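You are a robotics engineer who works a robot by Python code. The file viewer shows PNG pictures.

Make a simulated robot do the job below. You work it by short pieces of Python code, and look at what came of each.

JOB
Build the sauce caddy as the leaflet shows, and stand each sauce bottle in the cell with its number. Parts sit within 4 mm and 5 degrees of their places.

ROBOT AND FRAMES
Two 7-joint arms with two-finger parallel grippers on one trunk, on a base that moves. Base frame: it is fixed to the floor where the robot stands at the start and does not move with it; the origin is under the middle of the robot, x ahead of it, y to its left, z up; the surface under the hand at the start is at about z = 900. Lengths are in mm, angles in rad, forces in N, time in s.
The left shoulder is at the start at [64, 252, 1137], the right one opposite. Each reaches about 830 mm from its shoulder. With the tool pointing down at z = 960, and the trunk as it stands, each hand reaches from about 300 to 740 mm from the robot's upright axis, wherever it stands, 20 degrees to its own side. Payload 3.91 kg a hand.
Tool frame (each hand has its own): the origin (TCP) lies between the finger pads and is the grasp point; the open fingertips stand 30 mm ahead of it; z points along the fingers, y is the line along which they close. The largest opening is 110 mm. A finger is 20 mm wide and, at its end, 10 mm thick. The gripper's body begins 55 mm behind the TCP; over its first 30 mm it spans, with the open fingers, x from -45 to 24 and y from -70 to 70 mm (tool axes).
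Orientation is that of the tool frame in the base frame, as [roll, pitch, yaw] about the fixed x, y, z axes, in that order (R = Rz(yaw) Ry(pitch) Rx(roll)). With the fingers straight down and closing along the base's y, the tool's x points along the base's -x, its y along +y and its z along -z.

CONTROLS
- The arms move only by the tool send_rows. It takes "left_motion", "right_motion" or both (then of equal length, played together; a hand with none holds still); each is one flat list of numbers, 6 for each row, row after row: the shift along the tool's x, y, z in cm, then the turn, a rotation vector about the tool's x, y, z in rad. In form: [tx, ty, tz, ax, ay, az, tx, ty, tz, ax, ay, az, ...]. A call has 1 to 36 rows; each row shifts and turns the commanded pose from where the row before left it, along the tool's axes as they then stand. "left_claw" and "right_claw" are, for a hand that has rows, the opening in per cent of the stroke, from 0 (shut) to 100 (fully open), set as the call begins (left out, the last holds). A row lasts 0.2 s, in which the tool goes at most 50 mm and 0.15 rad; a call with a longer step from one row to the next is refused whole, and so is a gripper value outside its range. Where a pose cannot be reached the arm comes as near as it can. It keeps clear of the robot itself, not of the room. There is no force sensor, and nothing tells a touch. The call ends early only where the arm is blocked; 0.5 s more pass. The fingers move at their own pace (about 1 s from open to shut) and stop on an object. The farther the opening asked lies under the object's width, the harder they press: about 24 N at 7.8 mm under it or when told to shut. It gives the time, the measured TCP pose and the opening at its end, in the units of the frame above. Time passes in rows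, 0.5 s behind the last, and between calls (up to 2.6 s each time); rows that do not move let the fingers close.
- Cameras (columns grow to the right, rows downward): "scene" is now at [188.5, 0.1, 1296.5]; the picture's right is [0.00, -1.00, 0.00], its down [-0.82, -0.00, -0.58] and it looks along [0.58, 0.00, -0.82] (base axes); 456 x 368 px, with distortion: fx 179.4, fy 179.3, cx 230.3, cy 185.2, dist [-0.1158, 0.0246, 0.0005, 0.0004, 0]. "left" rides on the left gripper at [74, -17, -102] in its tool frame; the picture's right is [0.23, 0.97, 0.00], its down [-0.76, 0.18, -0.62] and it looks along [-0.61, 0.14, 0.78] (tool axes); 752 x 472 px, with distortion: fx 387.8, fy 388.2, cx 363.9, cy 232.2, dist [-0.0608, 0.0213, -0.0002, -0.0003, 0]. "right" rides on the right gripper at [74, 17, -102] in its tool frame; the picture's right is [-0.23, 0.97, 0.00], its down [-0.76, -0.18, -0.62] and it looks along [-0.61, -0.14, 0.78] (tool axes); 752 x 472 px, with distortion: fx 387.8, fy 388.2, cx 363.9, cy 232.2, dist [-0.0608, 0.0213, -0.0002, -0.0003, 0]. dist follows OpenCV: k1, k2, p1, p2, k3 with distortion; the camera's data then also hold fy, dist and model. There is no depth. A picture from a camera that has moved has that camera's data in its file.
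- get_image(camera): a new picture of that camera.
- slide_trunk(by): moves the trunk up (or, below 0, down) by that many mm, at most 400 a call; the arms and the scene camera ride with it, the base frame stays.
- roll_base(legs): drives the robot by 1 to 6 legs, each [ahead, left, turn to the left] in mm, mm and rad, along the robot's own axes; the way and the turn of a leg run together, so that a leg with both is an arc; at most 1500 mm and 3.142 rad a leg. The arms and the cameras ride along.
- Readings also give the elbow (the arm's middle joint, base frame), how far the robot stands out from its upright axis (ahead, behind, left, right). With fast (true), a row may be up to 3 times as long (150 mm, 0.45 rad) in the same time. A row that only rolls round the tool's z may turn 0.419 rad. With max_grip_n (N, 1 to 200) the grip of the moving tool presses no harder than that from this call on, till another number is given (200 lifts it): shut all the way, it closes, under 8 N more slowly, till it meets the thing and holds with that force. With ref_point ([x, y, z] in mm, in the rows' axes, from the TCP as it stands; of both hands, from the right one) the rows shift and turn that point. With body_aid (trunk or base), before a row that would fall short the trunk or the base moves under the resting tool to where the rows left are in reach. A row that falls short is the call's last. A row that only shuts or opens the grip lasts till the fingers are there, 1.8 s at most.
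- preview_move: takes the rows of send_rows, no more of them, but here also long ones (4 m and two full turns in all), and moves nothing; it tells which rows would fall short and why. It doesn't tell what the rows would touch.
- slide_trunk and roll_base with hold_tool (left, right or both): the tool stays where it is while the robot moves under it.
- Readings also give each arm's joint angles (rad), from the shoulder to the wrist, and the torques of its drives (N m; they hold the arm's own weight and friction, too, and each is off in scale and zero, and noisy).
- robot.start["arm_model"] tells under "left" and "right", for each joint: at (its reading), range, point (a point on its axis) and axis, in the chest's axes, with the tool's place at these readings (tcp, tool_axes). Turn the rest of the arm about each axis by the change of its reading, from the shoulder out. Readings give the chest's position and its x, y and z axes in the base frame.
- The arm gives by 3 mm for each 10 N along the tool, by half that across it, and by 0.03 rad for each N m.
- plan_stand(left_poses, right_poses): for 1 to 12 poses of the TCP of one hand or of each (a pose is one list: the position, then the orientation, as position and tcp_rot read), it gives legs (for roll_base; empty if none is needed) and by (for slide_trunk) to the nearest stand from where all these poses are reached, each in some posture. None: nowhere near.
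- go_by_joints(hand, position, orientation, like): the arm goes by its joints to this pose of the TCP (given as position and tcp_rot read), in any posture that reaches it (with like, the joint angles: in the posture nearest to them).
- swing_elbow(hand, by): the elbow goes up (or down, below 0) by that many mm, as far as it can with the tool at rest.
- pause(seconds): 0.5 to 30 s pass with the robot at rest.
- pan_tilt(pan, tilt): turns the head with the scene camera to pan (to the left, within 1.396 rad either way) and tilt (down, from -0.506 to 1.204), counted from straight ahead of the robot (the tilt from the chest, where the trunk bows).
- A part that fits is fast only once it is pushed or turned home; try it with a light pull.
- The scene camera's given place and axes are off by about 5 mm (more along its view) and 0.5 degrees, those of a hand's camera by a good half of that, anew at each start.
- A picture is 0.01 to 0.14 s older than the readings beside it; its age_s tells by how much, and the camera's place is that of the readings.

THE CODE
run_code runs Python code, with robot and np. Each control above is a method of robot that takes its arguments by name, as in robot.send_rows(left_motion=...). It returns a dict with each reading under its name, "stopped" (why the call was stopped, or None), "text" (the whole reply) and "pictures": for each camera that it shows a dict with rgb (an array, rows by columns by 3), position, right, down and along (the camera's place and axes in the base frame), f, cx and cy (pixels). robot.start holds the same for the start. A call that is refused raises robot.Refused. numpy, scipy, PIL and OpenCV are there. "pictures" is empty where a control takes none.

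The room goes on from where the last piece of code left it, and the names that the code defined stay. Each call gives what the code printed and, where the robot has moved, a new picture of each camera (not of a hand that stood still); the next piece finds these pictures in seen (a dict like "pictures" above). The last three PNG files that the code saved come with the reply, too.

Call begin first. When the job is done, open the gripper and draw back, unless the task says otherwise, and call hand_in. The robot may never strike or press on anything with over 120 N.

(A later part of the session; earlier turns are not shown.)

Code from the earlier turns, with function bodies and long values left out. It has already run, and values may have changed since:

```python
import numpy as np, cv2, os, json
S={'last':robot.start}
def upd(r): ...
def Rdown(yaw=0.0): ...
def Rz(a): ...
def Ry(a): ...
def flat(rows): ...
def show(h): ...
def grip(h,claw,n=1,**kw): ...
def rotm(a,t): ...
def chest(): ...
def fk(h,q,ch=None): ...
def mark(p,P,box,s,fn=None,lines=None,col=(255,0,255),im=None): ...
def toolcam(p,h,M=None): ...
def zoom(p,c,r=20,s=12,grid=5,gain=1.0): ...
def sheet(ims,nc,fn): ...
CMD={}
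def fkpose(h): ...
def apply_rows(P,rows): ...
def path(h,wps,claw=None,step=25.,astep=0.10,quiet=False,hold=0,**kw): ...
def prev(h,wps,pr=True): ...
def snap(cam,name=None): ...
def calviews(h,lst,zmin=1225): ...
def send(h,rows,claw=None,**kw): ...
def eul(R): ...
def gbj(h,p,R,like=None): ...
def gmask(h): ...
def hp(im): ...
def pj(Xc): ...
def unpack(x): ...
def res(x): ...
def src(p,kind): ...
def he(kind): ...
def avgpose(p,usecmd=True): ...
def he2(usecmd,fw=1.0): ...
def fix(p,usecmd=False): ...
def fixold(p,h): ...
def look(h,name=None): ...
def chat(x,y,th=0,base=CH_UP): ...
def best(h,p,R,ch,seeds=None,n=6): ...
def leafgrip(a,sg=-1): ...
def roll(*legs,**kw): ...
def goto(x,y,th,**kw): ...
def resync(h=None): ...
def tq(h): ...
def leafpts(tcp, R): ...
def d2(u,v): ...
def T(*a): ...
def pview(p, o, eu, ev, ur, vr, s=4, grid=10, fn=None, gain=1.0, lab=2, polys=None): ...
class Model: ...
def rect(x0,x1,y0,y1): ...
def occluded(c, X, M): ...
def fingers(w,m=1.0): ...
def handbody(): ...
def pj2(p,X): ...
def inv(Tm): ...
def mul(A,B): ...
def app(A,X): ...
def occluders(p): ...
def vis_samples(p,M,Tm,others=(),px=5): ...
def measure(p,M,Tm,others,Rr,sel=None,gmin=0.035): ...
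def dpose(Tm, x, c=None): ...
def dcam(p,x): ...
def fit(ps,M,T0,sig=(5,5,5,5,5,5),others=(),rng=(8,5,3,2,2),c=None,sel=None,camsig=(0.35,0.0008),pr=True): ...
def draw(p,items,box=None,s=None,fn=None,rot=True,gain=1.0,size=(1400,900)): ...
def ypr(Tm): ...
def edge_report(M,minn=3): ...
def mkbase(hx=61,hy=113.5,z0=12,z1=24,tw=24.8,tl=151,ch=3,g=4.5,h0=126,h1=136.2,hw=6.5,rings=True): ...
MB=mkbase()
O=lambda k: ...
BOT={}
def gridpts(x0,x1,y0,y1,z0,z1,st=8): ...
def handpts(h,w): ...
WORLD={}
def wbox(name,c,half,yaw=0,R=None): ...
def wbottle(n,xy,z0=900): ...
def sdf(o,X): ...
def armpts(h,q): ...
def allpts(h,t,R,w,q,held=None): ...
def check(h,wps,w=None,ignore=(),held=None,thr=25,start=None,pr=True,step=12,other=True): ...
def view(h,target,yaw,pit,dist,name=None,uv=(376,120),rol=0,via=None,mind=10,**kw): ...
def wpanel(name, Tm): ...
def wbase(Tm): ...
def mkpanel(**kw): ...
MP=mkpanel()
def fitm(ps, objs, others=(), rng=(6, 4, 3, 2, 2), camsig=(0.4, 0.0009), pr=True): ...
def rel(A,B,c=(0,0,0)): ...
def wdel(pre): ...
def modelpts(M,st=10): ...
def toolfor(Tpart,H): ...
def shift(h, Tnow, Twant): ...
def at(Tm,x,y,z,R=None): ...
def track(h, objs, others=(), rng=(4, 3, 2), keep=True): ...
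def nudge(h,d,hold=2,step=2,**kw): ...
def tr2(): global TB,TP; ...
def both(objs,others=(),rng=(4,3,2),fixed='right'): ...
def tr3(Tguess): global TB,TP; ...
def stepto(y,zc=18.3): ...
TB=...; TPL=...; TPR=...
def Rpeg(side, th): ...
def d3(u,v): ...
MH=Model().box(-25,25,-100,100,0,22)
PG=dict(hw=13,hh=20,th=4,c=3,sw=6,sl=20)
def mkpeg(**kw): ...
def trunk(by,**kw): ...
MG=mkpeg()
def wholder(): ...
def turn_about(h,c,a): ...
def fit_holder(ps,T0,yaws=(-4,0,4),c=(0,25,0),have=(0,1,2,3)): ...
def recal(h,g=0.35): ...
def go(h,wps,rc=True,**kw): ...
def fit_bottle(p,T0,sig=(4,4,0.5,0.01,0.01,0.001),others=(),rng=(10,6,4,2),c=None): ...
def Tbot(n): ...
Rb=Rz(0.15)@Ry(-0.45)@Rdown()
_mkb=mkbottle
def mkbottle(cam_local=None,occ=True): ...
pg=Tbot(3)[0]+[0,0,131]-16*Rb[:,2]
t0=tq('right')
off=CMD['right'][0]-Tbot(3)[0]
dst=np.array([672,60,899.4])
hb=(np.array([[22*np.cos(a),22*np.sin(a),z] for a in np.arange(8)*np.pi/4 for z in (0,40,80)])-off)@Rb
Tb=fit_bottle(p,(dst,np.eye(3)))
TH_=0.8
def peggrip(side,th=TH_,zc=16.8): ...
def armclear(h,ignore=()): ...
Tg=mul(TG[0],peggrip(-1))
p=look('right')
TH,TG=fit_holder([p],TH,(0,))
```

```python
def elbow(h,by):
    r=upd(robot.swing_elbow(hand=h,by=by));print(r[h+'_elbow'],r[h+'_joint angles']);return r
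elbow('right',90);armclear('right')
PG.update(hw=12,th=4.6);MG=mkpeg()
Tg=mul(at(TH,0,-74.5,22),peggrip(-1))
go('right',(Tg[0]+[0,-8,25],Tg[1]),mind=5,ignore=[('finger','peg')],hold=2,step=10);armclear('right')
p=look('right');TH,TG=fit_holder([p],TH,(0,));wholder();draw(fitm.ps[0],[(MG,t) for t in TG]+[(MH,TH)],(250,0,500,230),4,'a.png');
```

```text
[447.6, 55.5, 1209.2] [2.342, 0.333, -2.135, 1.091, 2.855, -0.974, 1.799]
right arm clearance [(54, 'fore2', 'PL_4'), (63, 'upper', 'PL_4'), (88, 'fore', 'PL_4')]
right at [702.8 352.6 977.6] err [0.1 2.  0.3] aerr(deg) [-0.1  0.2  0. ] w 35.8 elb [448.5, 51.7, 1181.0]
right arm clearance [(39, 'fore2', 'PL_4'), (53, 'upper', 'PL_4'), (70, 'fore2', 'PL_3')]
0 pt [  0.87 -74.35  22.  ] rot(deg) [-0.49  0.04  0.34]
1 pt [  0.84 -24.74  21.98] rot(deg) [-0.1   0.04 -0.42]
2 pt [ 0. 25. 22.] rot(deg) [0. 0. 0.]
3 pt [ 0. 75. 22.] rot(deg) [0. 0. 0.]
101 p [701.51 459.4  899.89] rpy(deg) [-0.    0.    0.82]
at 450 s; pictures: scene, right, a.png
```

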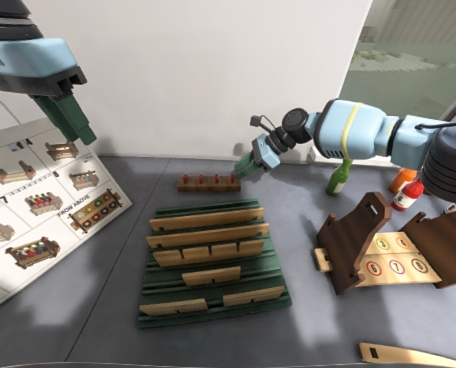

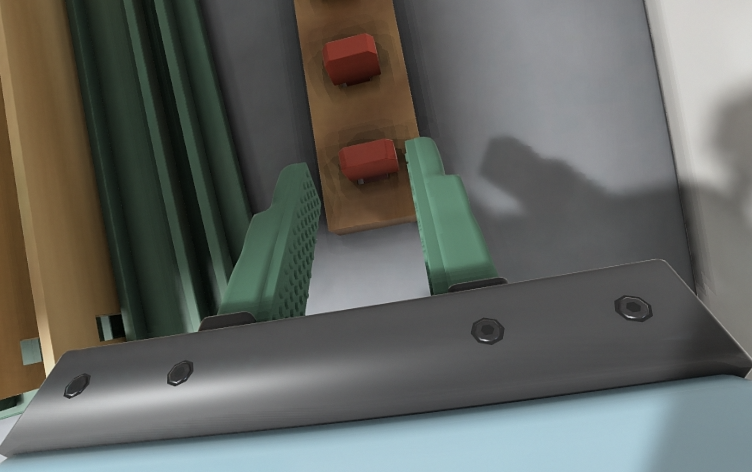

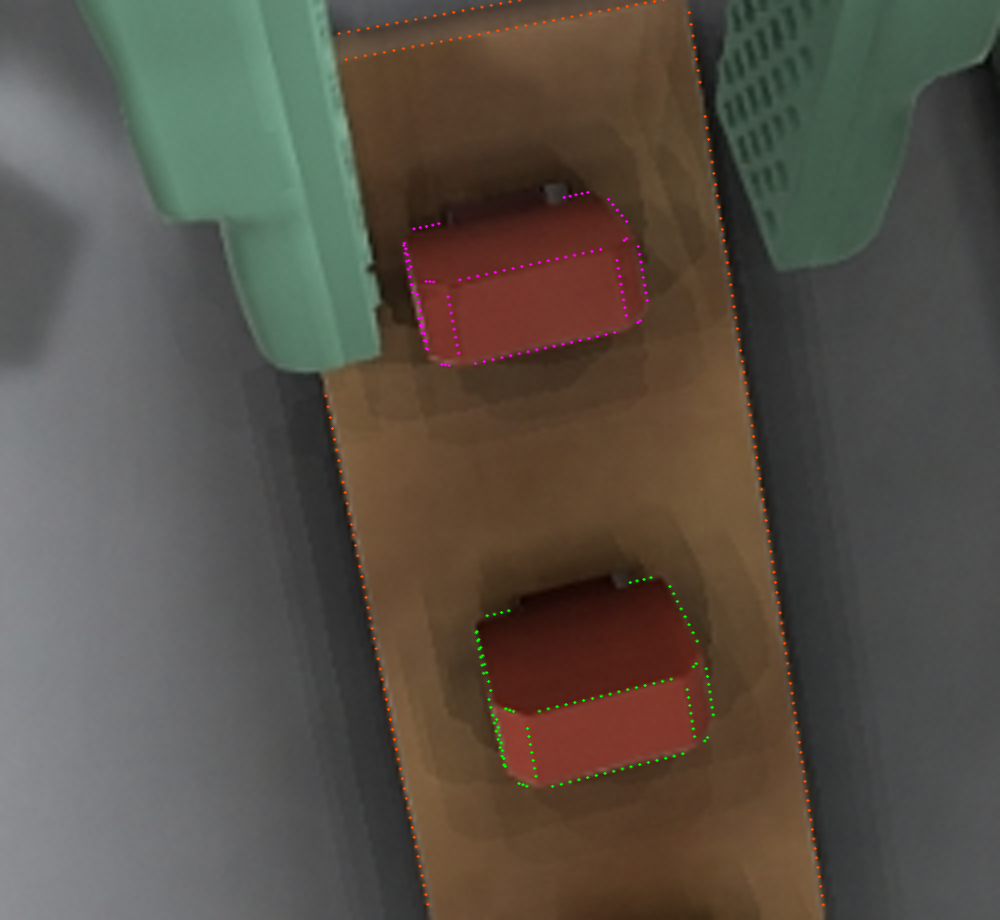

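```python
def relgo(h,p,Tg,**kw):
    # Tg is a tool pose in the frame of the picture p (taken at the present pose)
    return go(h,mul(mul(Tg,inv(p['tool'])),CMD[h]),rc=False,**kw)
def upright(Tm):
    a=np.arctan2(Tm[1][1,0],Tm[1][0,0]);return (Tm[0],Rz(a))
def inhand(h,M,H0,sig=(0.7,1,1,2,1,1),c=(0,0,11),others=(),rng=(4,3,2,2)):
    p=look(h);Tm,=fitm([p],[dict(M=M,T=mul(p['tool'],H0),sig=sig,c=c)],others,rng,camsig=(0.01,1e-5),pr=False)
    r=np.concatenate(fitm.rs);print('inhand n',len(r),np.median(np.abs(r)).round(2),'vs guess',rel(mul(p['tool'],H0),Tm,c));return mul(inv(p['tool']),Tm),p
GG=peggrip(-1);Tg=mul(upright(TG[0]),GG)
relgo('right',p,Tg,mind=0,ignore=[('finger','peg'),('finger','holder')],step=5,hold=2);armclear('right')
H,p=inhand('right',MG,inv(GG),sig=(1.5,1.5,0.7,1,0.5,1));draw(p,[(MG,mul(p['tool'],H))],(290,110,450,230),7,'a.png');
```

```text
right at [703.3 359.9 952.4] err [-1.3  0.9 -0.8] aerr(deg) [ 0.1  0.2 -0. ] w 35.8 elb [458.1, 54.5, 1147.3]
right arm clearance [(32, 'fore2', 'PL_4'), (44, 'upper', 'PL_4'), (48, 'fore2', 'PL_3')]
inhand n 40 0.3 vs guess pt [ 0.22  0.8  10.79] rot(deg) [-0.07  0.02 -0.  ]
at 451 s; pictures: scene, right, a.png
```

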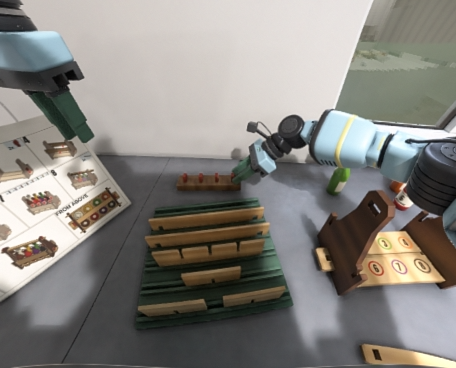

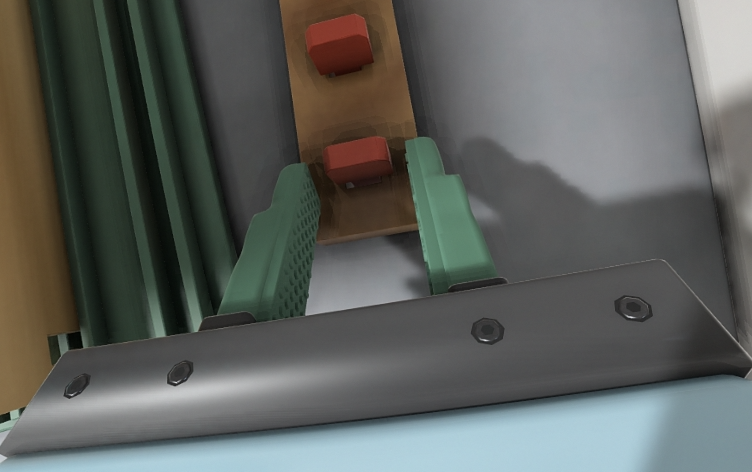

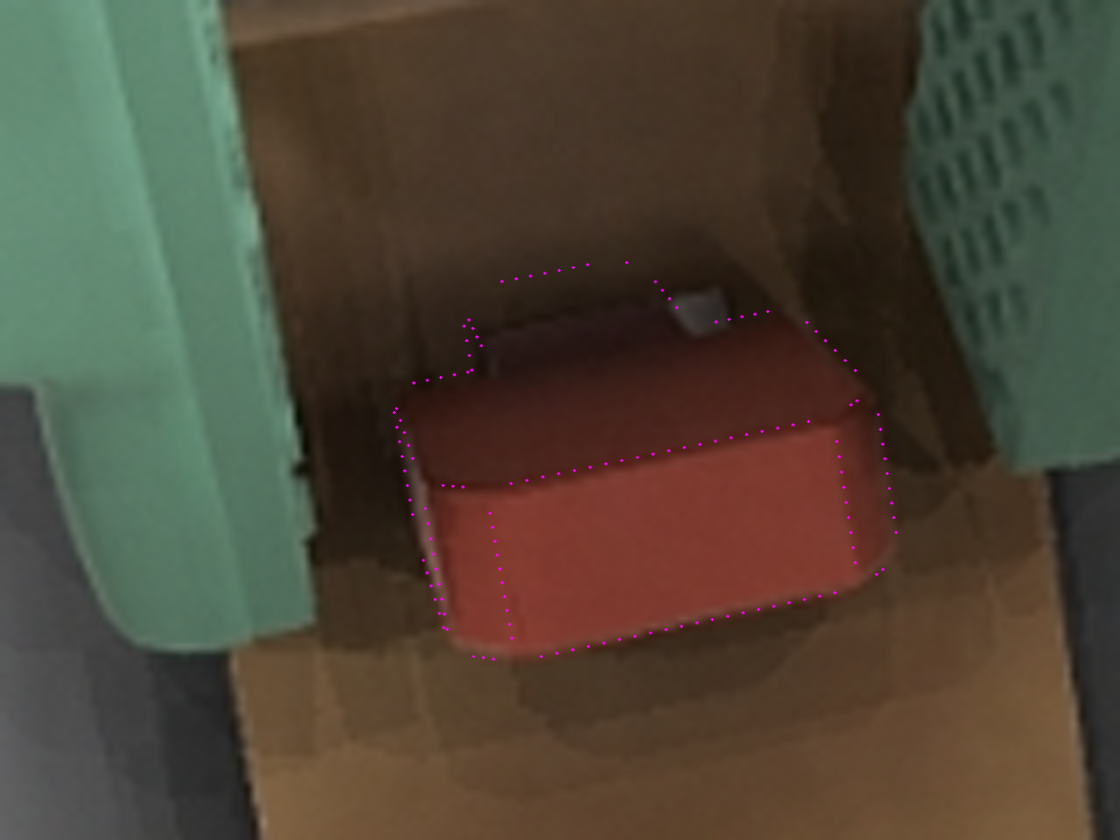

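```python
nudge('right',[0,0.5,0]);grip('right',0,4);t0=tq('right')
nudge('right',[0,0,12],step=3);print(t0[4:],tq('right')[4:])
nudge('right',[0,0,40],step=8);TG[0]=None;wholder();armclear('right')
H,p=inhand('right',MG,H);HR=H;print('in hand vs plan',rel(inv(GG),H,(0,0,11)))
draw(p,[(MG,mul(p['tool'],H))],(290,110,450,230),7,'a.png',gain=1.3);
```

```text
right w 23.1
[ 0.67  0.3  -0.08] [ 0.65  0.32 -0.07]
right arm clearance [(38, 'fore2', 'PL_4'), (51, 'upper', 'PL_4'), (64, 'fore2', 'PR_4')]
inhand n 42 0.21 vs guess pt [-0.19 -0.58 10.66] rot(deg) [-0.1  -0.08 -0.04]
in hand vs plan pt [ 0.04  0.22 10.45] rot(deg) [-0.16 -0.06 -0.04]
at 456 s; pictures: scene, right, a.png
```

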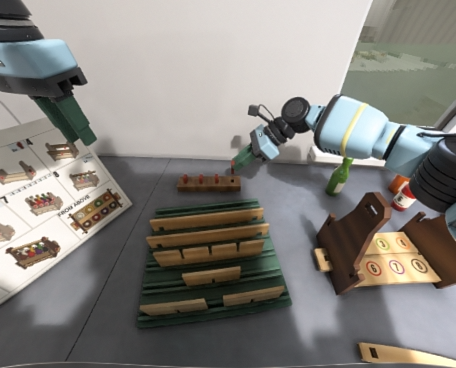

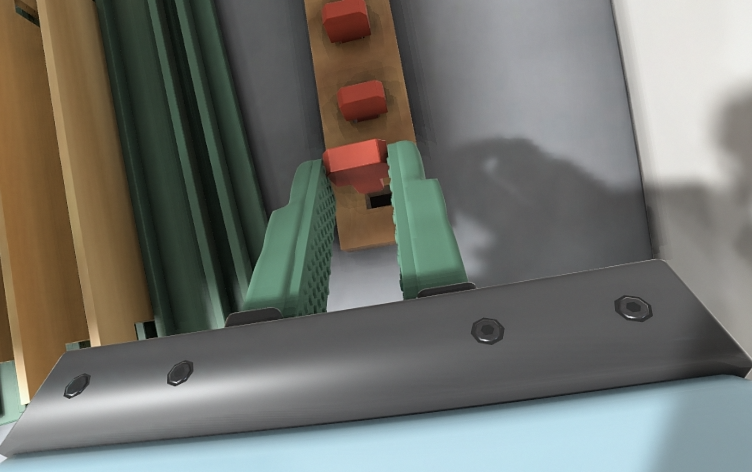

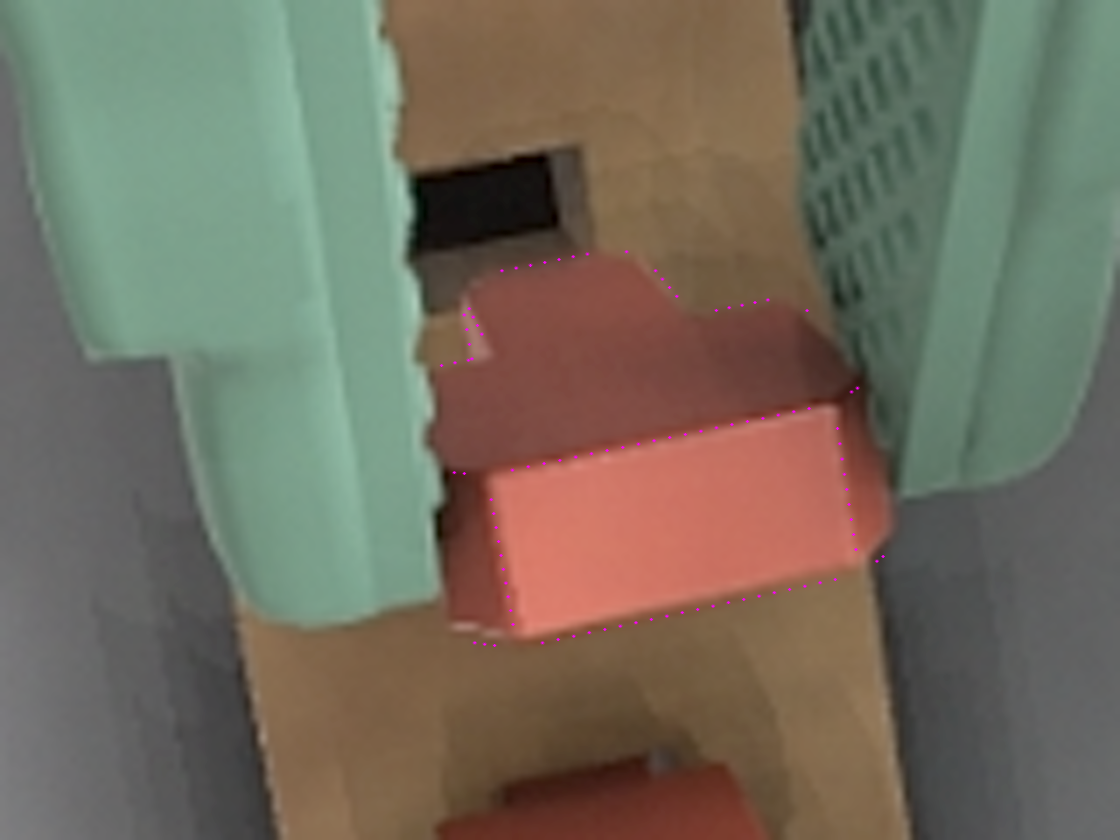

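```python
R_=CMD['right'][1]
go('right',[(CMD['right'][0]+[-20,0,90],R_),([560,380,1130],R_)],mind=15);armclear('right')
Tp=mul(CMD['right'],HR)
pa=view('left',Tp[0],-1.3,0.9,210,'pegA',claw=100,mind=15)
Tp=mul(pa['poses']['right'],HR)
Tp,=fitm([pa],[dict(M=MG,T=Tp,sig=(1.5,1.5,1.5,0.3,0.3,0.3),sel=lambda X:X[:,2]>-1)],rng=(5,3,2))
pview(fitm.ps[0],app(Tp,[0,4.6,0]),-Tp[1][:,0],Tp[1][:,2],(-25,25),(-30,30),14,5,'a.png',polys=MG.out)
draw(fitm.ps[0],[(MG,Tp)],fn='b.png',size=(700,800));
```

```text
right at [ 558.5  380.7 1130.9] err [-1.5  0.7  0.9] aerr(deg) [ 0.1 -0.1 -0.1] w 23.1 elb [398.4, -20.1, 1254.1]
right arm clearance [(83, 'fore', 'PL_4'), (86, 'fore2', 'PR_4'), (95, 'fore2', 'PL_4')]
 obj 0 [(0, 21, 0.25)] d [-0.03 -0.35 -0.23  0.   -0.01 -0.01] sd [0.65 1.3  0.65 0.3  0.3  0.3 ]
 cams [[0.0, 0.0, 0.0]]
at 462 s; pictures: scene, right, left, a.png, b.png
```

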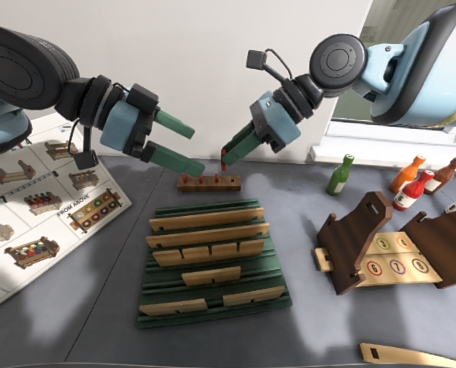

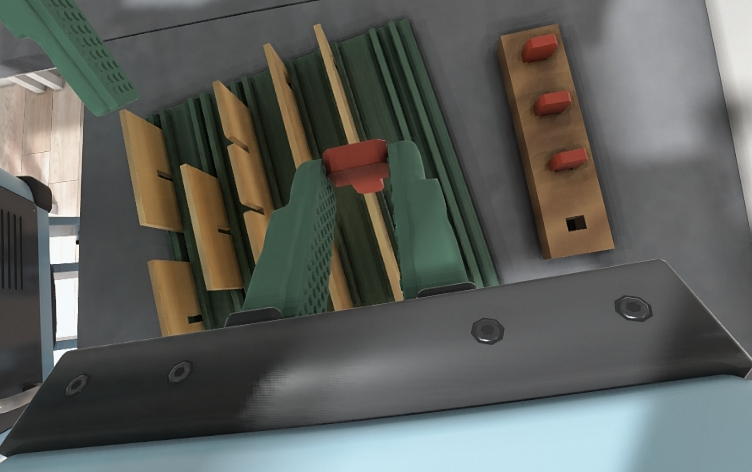

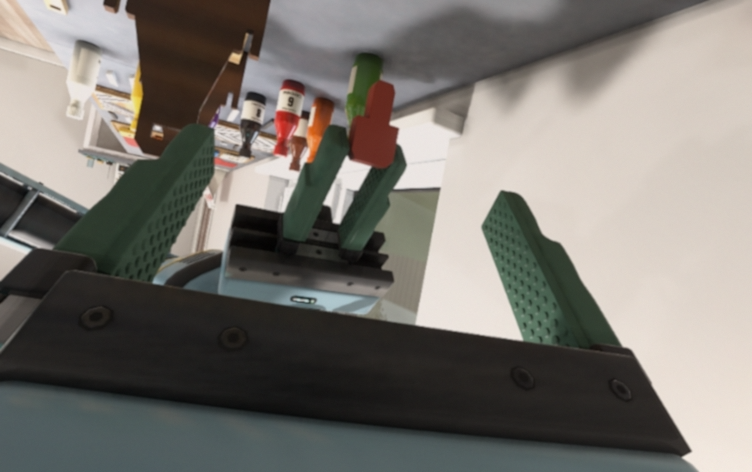

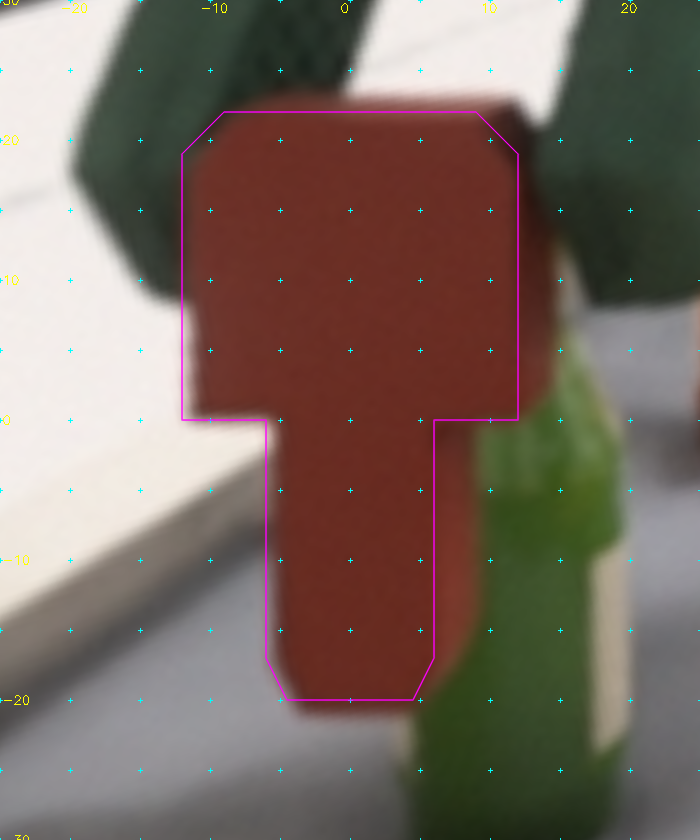

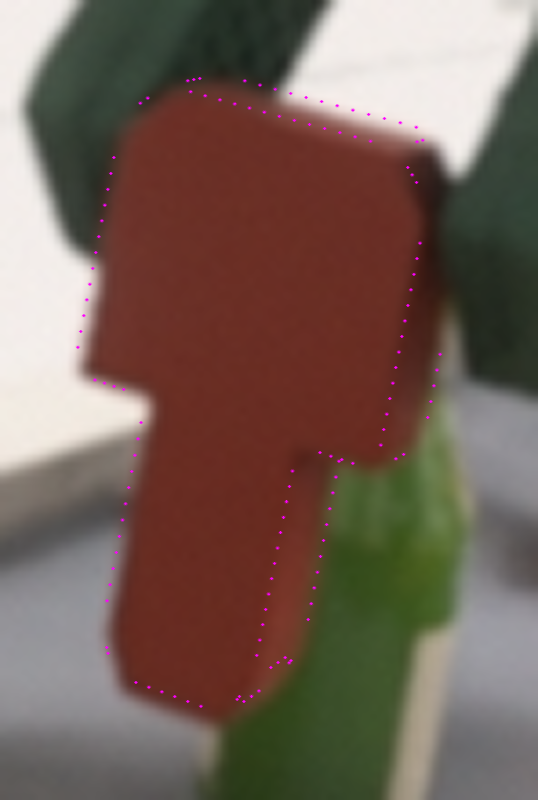

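```python
def mkpeg(hw=11.7,hh=22,th=4.45,c=3,sw=6,sl=21):
    half=[(sw-1.8,-sl),(sw,-sl+5),(sw,0),(hw,0),(hw,hh-c),(hw-c,hh)];out=half+[(-x,z) for x,z in half[::-1]]
    M=Model().prism([out],lambda u,v,a:(u,a,v),-th,th);M.out=[out];return M
MG=mkpeg()
go('right',([470,190,1210],CMD['right'][1]),mind=15);armclear('right')
GL=peggrip(1);Tg=mul(at(TH,0.5,-24.7,22),GL)
go('left',[([560,520,1160],Rdown(0.0)),([620,500,1120],Rdown(1.2)),(Tg[0]+[-20,10,120],Tg[1])],claw=33,mind=15);armclear('left')
go('left',(Tg[0]+[0,8,30],Tg[1]),mind=5,ignore=[('finger','peg')],hold=2,step=12);armclear('left');show('left')
p=look('left');TH,TG=fit_holder([p],TH,(0,),have=(1,2,3));wholder();draw(fitm.ps[0],[(MG,t) for t in TG[1:]]+[(MH,TH)],(250,0,500,260),3.5,'a.png');
```

```text
right at [ 469.7  189.  1208.7] err [-0.3 -1.  -1.3] aerr(deg) [ 0.1 -0.1 -0.1] w 23.1 elb [273.4, -149.1, 1218.6]
right arm clearance [(102, 'fore2', 'PR_4'), (117, 'fore', 'PR_4'), (140, 'upper', 'PR_4')]
left at [ 682.3  470.9 1073.3] err [0.3 1.  0.9] aerr(deg) [0.1 0.  0.1] w 36.1 elb [431.4, 788.3, 1200.9]
left arm clearance [(104, 'fore2', 'leaflet'), (107, 'fore', 'leaflet'), (166, 'upper', 'leaflet')]
left at [701.6 469.4 979.9] err [-0.4  1.5 -2.5] aerr(deg) [ 0.2 -0.  -0. ] w 36.1 elb [443.2, 772.1, 1154.1]
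left arm clearance [(66, 'fore', 'leaflet'), (74, 'fore2', 'leaflet'), (146, 'fore', 'rail2')]
left [701.6, 469.4, 979.9] [-3.141, -0.796, -1.557] w 36.1 elbow [443.2, 772.1, 1154.1] q [2.131, 0.478, -1.791, 1.169, 2.433, -0.993, 1.99] t 474.9
1 pt [  0.61 -25.15  21.99] rot(deg) [ 0.16  0.03 -0.03]
2 pt [-0.17 24.37 22.01] rot(deg) [ 0.4  -0.01 -2.28]
3 pt [ 0. 75. 22.] rot(deg) [0. 0. 0.]
93 p [702.15 459.87 900.21] rpy(deg) [-0.    0.    0.95]
at 475 s; pictures: scene, right, left, a.png
```

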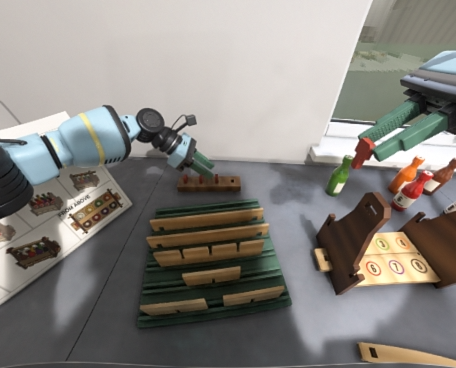

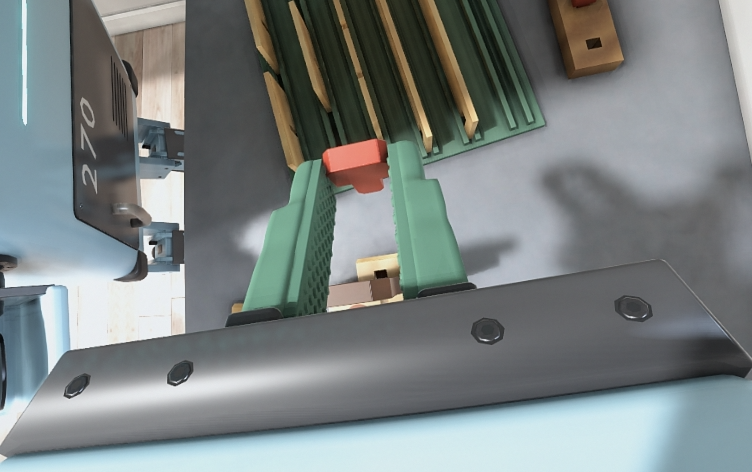

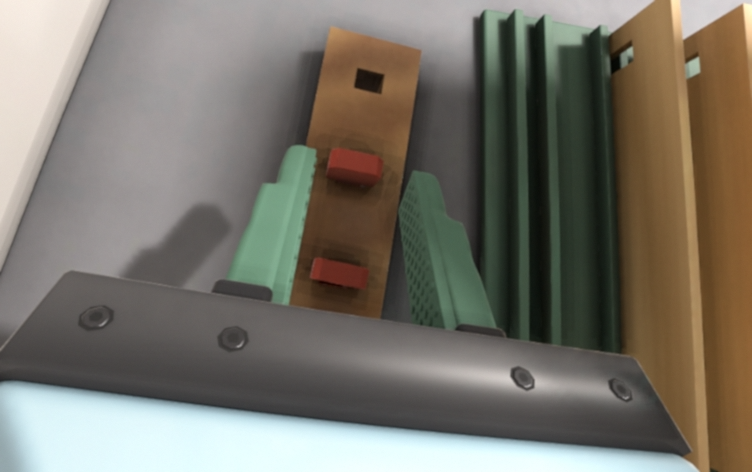

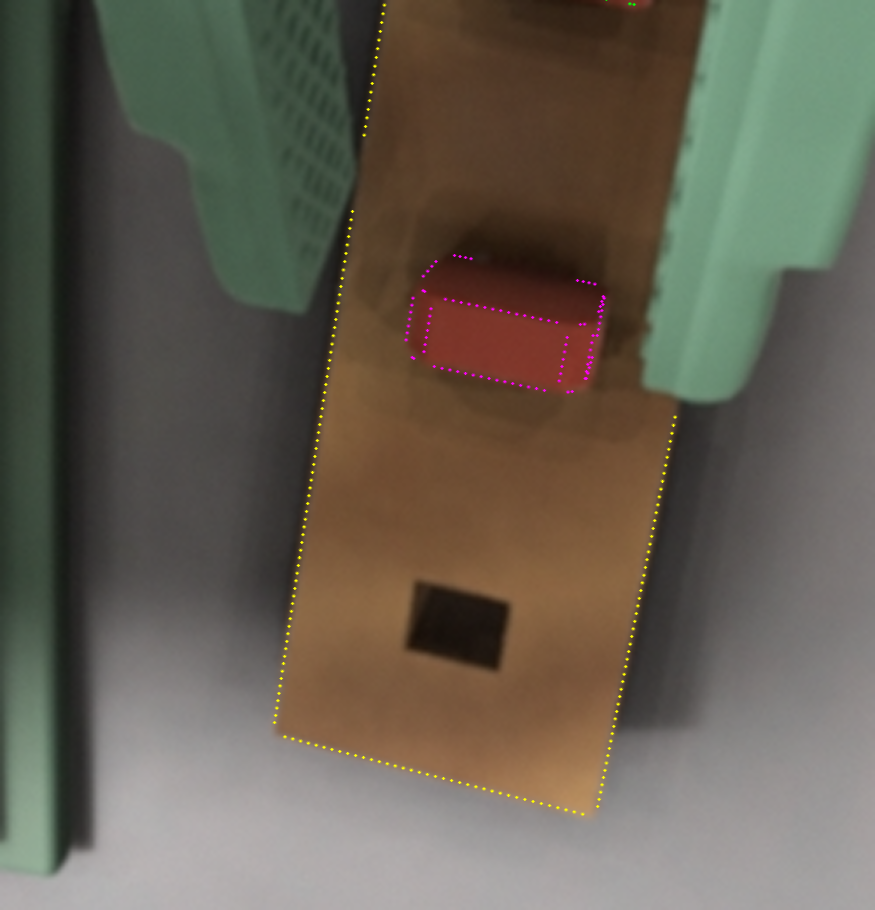

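```python
Tg=mul(upright(TG[1]),GL)
relgo('left',p,Tg,mind=0,ignore=[('finger','peg1'),('finger','holder')],step=5,hold=2);armclear('left')
H,p=inhand('left',MG,inv(GL),sig=(1.5,1.5,0.7,1,0.5,1),others=[(MH,TH)])
d=app(mul(GL,H),[0,0,11])-[0,0,11];print(d)
if np.abs(d[:2]).max()<2.5:
    if np.abs(d[:2]).max()>0.4: nudge('left',TG[1][1]@[d[0],d[1],0])
    grip('left',0,4);nudge('left',[0,0,12],step=3);nudge('left',[0,0,45],step=8);TG[1]=None;wholder()
    HL,p=inhand('left',MG,inv(GL));print('in hand vs plan',rel(inv(GL),HL,(0,0,11)))
draw(p,[(MG,mul(p['tool'],HL))],(290,110,450,230),7,'a.png',gain=1.3);
```

```text
near left ('finger', 'peg2') (13.1, [702.0, 459.0, 954.0])
  near left ('body', 'peg3') (16.6, [702.0, 459.0, 954.0])
left at [703.7 458.8 952.6] err [ 1.5 -0.6 -0.9] aerr(deg) [ 0.3 -0.  -0. ] w 36.1 elb [446.9, 758.7, 1140.5]
left arm clearance [(60, 'fore', 'leaflet'), (69, 'fore2', 'leaflet'), (124, 'fore', 'rail2')]
inhand n 27 0.11 vs guess pt [ 0.27  0.84 10.98] rot(deg) [-0.04  0.01  0.08]
[ 0.26865765  0.84071602 -0.02206202]
left w 23.0
inhand n 39 0.23 vs guess pt [-0.29  0.21 11.02] rot(deg) [-0.29 -0.06  0.11]
in hand vs plan pt [-0.29  0.21 11.02] rot(deg) [-0.29 -0.06  0.11]
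at 482 s; pictures: scene, left, a.png
```

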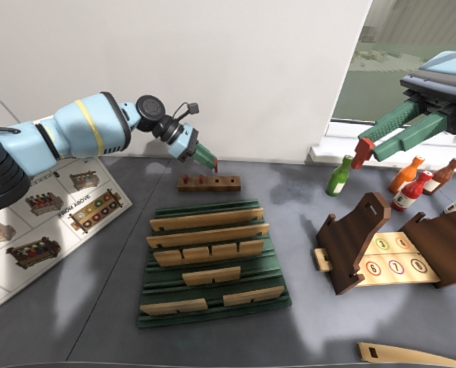

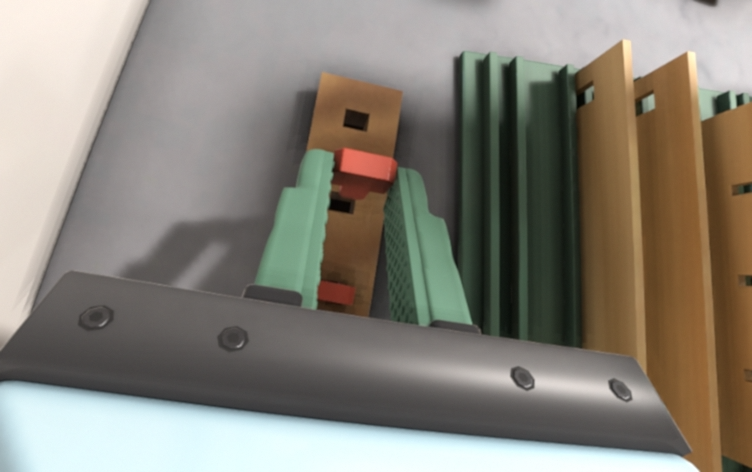

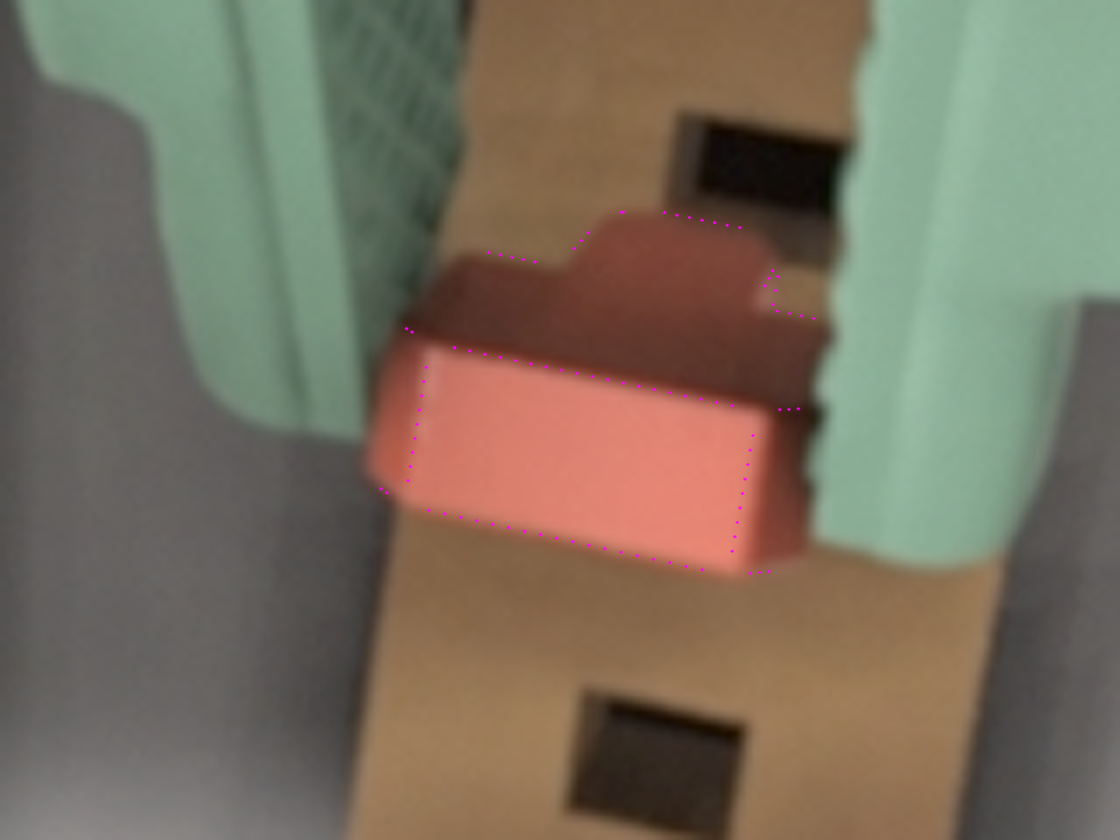

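```python
def walkcheck(x,y,thr=40):
    b=np.array(S['last']['robot x, y, heading']);d=np.array([x-b[0],y-b[1],0]);res={}
    for h in ('left','right'):
        P=allpts(h,*CMD[h],S['last'][h+'_width'],S['last'][h+'_joint angles'])
        for s in np.linspace(0,1,max(2,int(np.linalg.norm(d)/20))):
            for k,(X,r) in P.items():
                for n,o in WORLD.items():
                    v=sdf(o,X[::4]+s*d if len(X)>20 else X+s*d).min()-r
                    if v<res.get((h,k,n),thr): res[(h,k,n)]=round(float(v))
    if res: print('walk near',sorted(res.items(),key=lambda a:a[1])[:4])
    return min(list(res.values())+[thr])
def walk(x,y,th=0,mind=30):
    if walkcheck(x,y)<mind: raise RuntimeError('walk too near')
    r=goto(x,y,th);upd(robot.pause(seconds=0.5));resync();return r
R_=CMD['left'][1]
go('left',[(CMD['left'][0]+[-30,0,60],R_),([490,560,1130],R_)],mind=15)
trunk(105)
walk(15,50)
show('left');show('right')
```

```text
left at [ 489.1  557.3 1129.1] err [-0.9 -2.7 -0.9] aerr(deg) [ 0.2 -0.  -0. ] w 23.0 elb [290.8, 925.9, 1217.9]
chest [66.6, 392.3, 1251.0] [0.9826, -0.0008, -0.1856] [-500.0, 14.0]
robot [9.8, 49.1, -0.009] chest [7.4, 49.9, 1251.3]
left [435.1, 213.0, 1235.4] [-3.14, -0.799, -1.564] w 23.0 elbow [243.3, 558.8, 1248.2] q [1.703, 0.976, -1.131, 1.89, 2.124, -1.29, 2.539] t 490.9
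right [411.5, -158.2, 1315.7] [3.14, -0.803, 1.588] w 23.1 elbow [230.3, -468.6, 1272.0] q [1.782, 0.983, -0.972, 1.803, 2.239, -1.51, 2.569] t 490.9
at 491 s; pictures: scene, right, left
```

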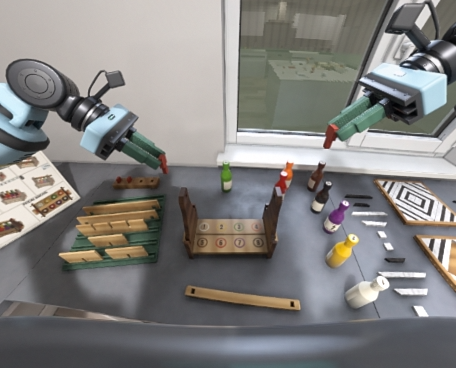

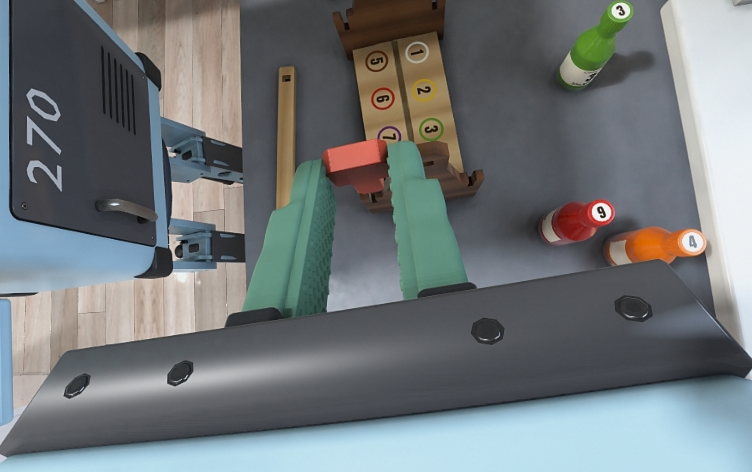

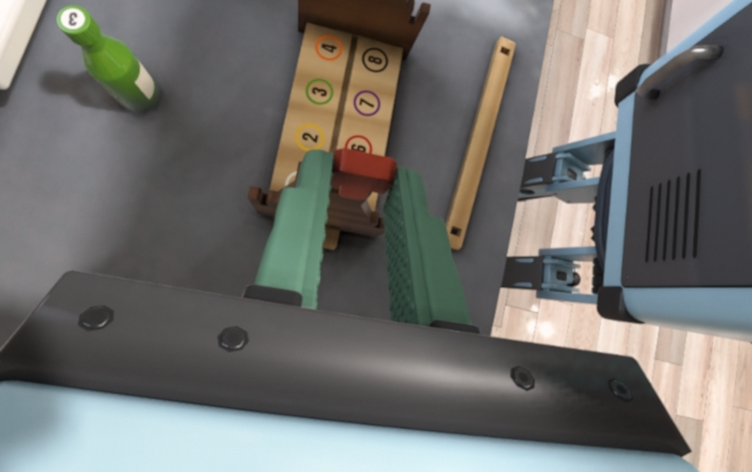

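```python
def caddy_fit(ps,sigB=(2,2,0.7,0.01,0.01,1),extra=(),rng=(6,4,3,2,2),pr=True,**kw):
    # base and both panels as one rigid body
    global TB,TPL,TPR
    a=mul(inv(TB),TPL);b=mul(inv(TB),TPR)
    M=Model()
    for Mi,Ti in [(MB,(np.zeros(3),np.eye(3))),(MP,a),(MP,b)]+[(m,t) for m,t in PLACED.values()]:
        M.E+=[(app(Ti,e[0]),app(Ti,e[1])) for e in Mi.E];M.F+=[[app(Ti,l) for l in f] for f in Mi.F]
    Ts=fitm(ps,[dict(M=M,T=TB,sig=sigB)]+list(extra),rng=rng,pr=pr,**kw)
    TB=Ts[0];TPL=mul(TB,a);TPR=mul(TB,b);caddy_fit.M=M;wcaddy();return Ts[1:]
PLACED={}
def wcaddy():
    wdel('PL');wdel('PR');wpanel('PL',TPL);wpanel('PR',TPR);wbase(TB)
    for k,(m,t) in PLACED.items():
        P=np.vstack([np.array(e) for e in m.E]);lo,hi=P.min(0),P.max(0);Tm=mul(TB,t);wbox('in_'+k,app(Tm,(lo+hi)/2),(hi-lo)/2,R=Tm[1])
go('left',([440,330,1230],CMD['left'][1]))
Tp=at(TB,0,-150,85);Tt=toolfor(Tp,HR)
go('right',[(Tt[0]+[0,-10,130],Tt[1]),Tt],mind=12,hold=2);armclear('right')
p=look('right');caddy_fit([p],others=[(MG,mul(p['tool'],HR))]);print(ypr(TB))
draw(fitm.ps[0],[(caddy_fit.M,TB),(MG,mul(p['tool'],HR))],(220,0,520,260),3.5,'a.png',gain=1.3);
```

```text
left at [ 440.7  329.2 1230.6] err [ 0.7 -0.8  0.6] aerr(deg) [ 0. -0. -0.] w 23.0 elb [187.0, 592.9, 1242.8]
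  near right ('finger', 'PR_1') (21.5, [439.0, -130.0, 1015.0])
  near right ('finger', 'PR_0') (22.3, [439.0, -130.0, 1015.0])
  near right ('finger', 'PR_2') (23.2, [439.0, -131.0, 1027.0])
right at [ 440.1 -128.2 1015.6] err [0.7 1.4 0.5] aerr(deg) [ 0.  -0.1  0. ] w 23.1 elb [203.6, -467.6, 1151.2]
right arm clearance [(56, 'fore', 'bot2'), (74, 'fore', 'bot7'), (94, 'fore', 'bot1')]
 obj 0 [(0, 216, 0.21)] d [-0.9  -0.22  0.27 -0.    0.    0.26] sd [0.46 0.42 0.36 0.01 0.01 0.14]
 cams [[0.0, 0.0, -0.1]]
p [438.8   45.63 899.31] rpy(deg) [-0.   -0.    0.07]
at 496 s; pictures: scene, right, left, a.png
```

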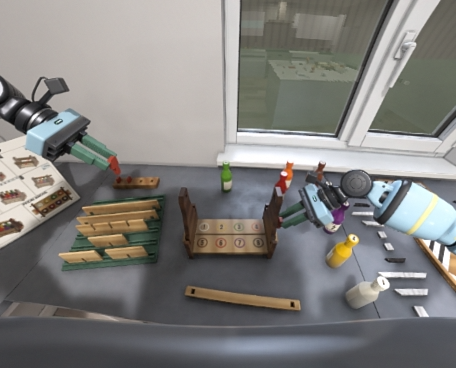

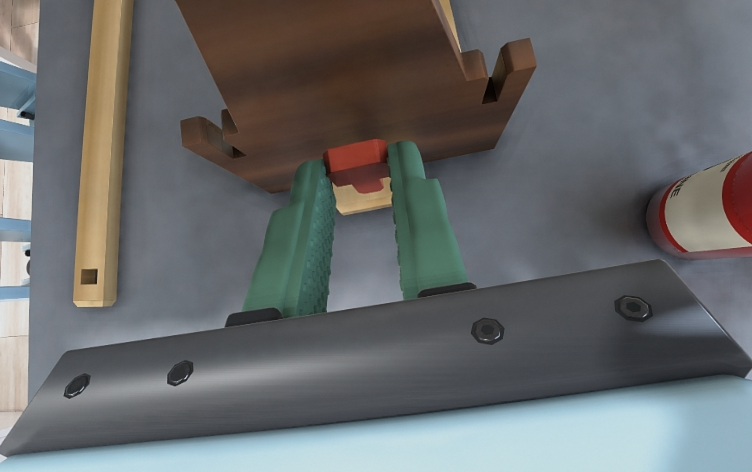

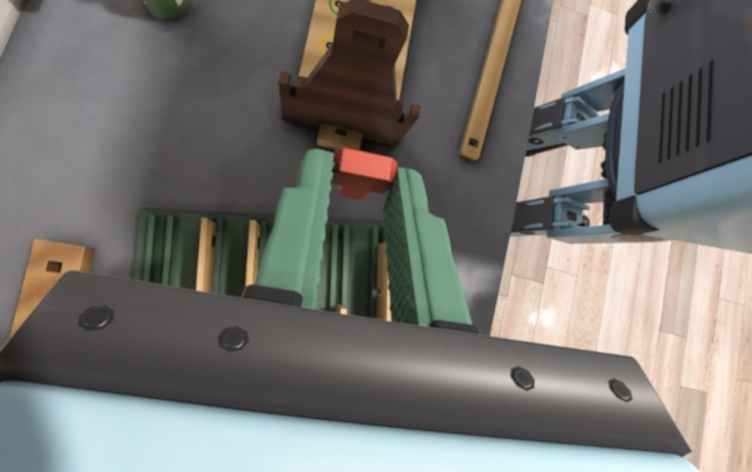

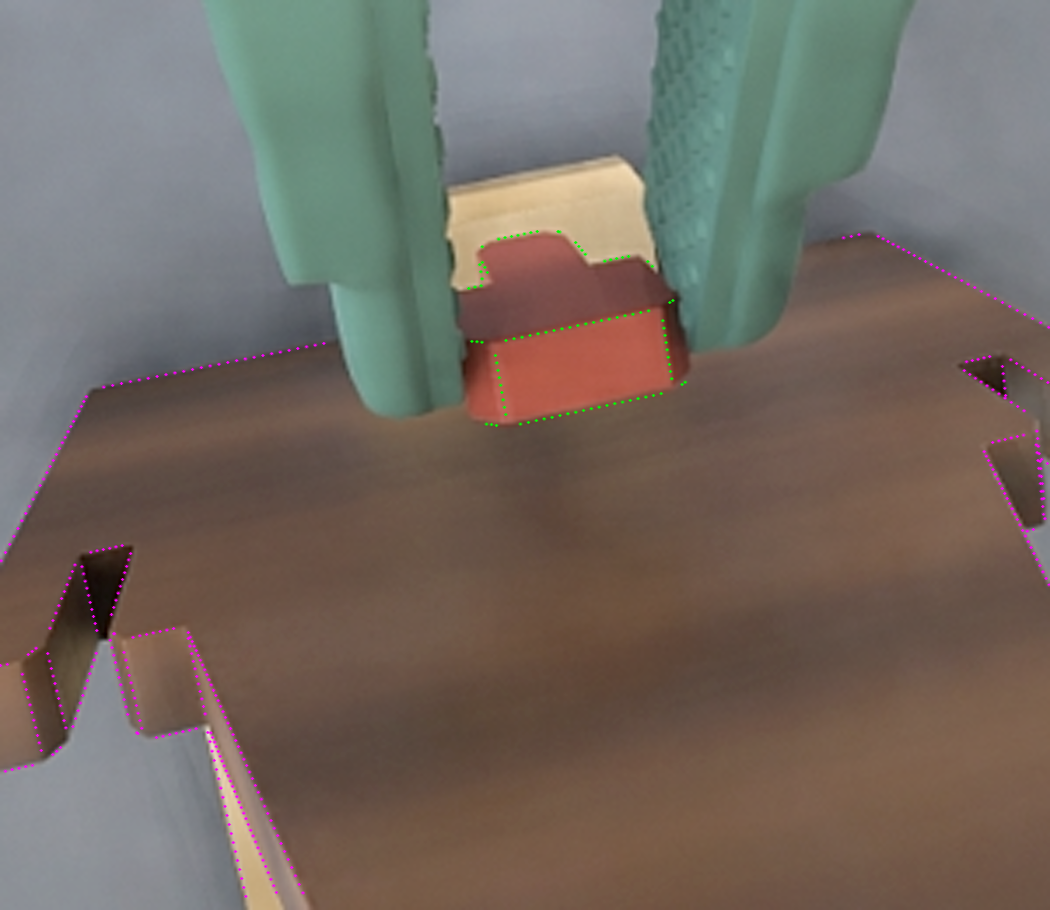

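```python
def pegrel(h,H,pr=True):
    p=look(h);caddy_fit([p],sigB=(1.5,1.5,0.7,0.05,0.05,0.5),others=[(MG,mul(p['tool'],H))],rng=(4,3,2,2),pr=False,camsig=(0.01,1e-5))
    Tp=mul(p['tool'],H)
    if pr: print('peg origin',rel(TB,Tp),'tip',app(mul(inv(TB),Tp),[0,0,-21]).round(2),'n',sum(len(r) for r in fitm.rs),tq(h)[3:])
    return Tp,p
Tt=toolfor(at(TB,0,-162,49),HR);go('right',Tt,mind=8,hold=2,step=10);armclear('right')
HR,p=inhand('right',MG,HR,sig=(0.3,0.5,0.5,1,0.3,0.3))
Tp,p=pegrel('right',HR);draw(p,[(caddy_fit.M,TB),(MG,Tp)],(280,70,460,230),6,'a.png',gain=1.3)
path('right',[shift('right',Tp,at(TB,0,-134,49))],step=6,hold=2,quiet=True)
Tp,p=pegrel('right',HR);draw(p,[(caddy_fit.M,TB),(MG,Tp)],(280,70,460,230),6,'b.png',gain=1.3);
```

```text
near right ('finger', 'PR_0') (23.9, [439.0, -132.0, 1006.0])
  near right ('finger', 'PR_1') (24.1, [439.0, -132.0, 1006.0])
right at [ 440.  -141.2  978.6] err [ 1.   0.6 -0.7] aerr(deg) [ 0.  -0.1 -0.1] w 23.1 elb [197.1, -470.3, 1142.3]
right arm clearance [(36, 'fore', 'bot2'), (57, 'fore', 'bot7'), (80, 'fore', 'bot1')]
inhand n 41 0.35 vs guess pt [-0.11 -0.03 10.89] rot(deg) [ 0.37 -0.02 -0.  ]
peg origin pt [ 6.0000e-02 -1.6222e+02  4.7940e+01] rot(deg) [ 0.45 -0.19 -0.2 ] tip [ 1.3000e-01 -1.6206e+02  2.6940e+01] n 215 [1.47 0.5  0.42 0.  ]
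peg origin pt [  -0.   -133.25   49.43] rot(deg) [-0.11 -0.15  0.27] tip [ 5.0000e-02 -1.3329e+02  2.8430e+01] n 260 [ 1.23  0.64  0.51 -0.11]
at 498 s; pictures: scene, right, a.png, b.png
```

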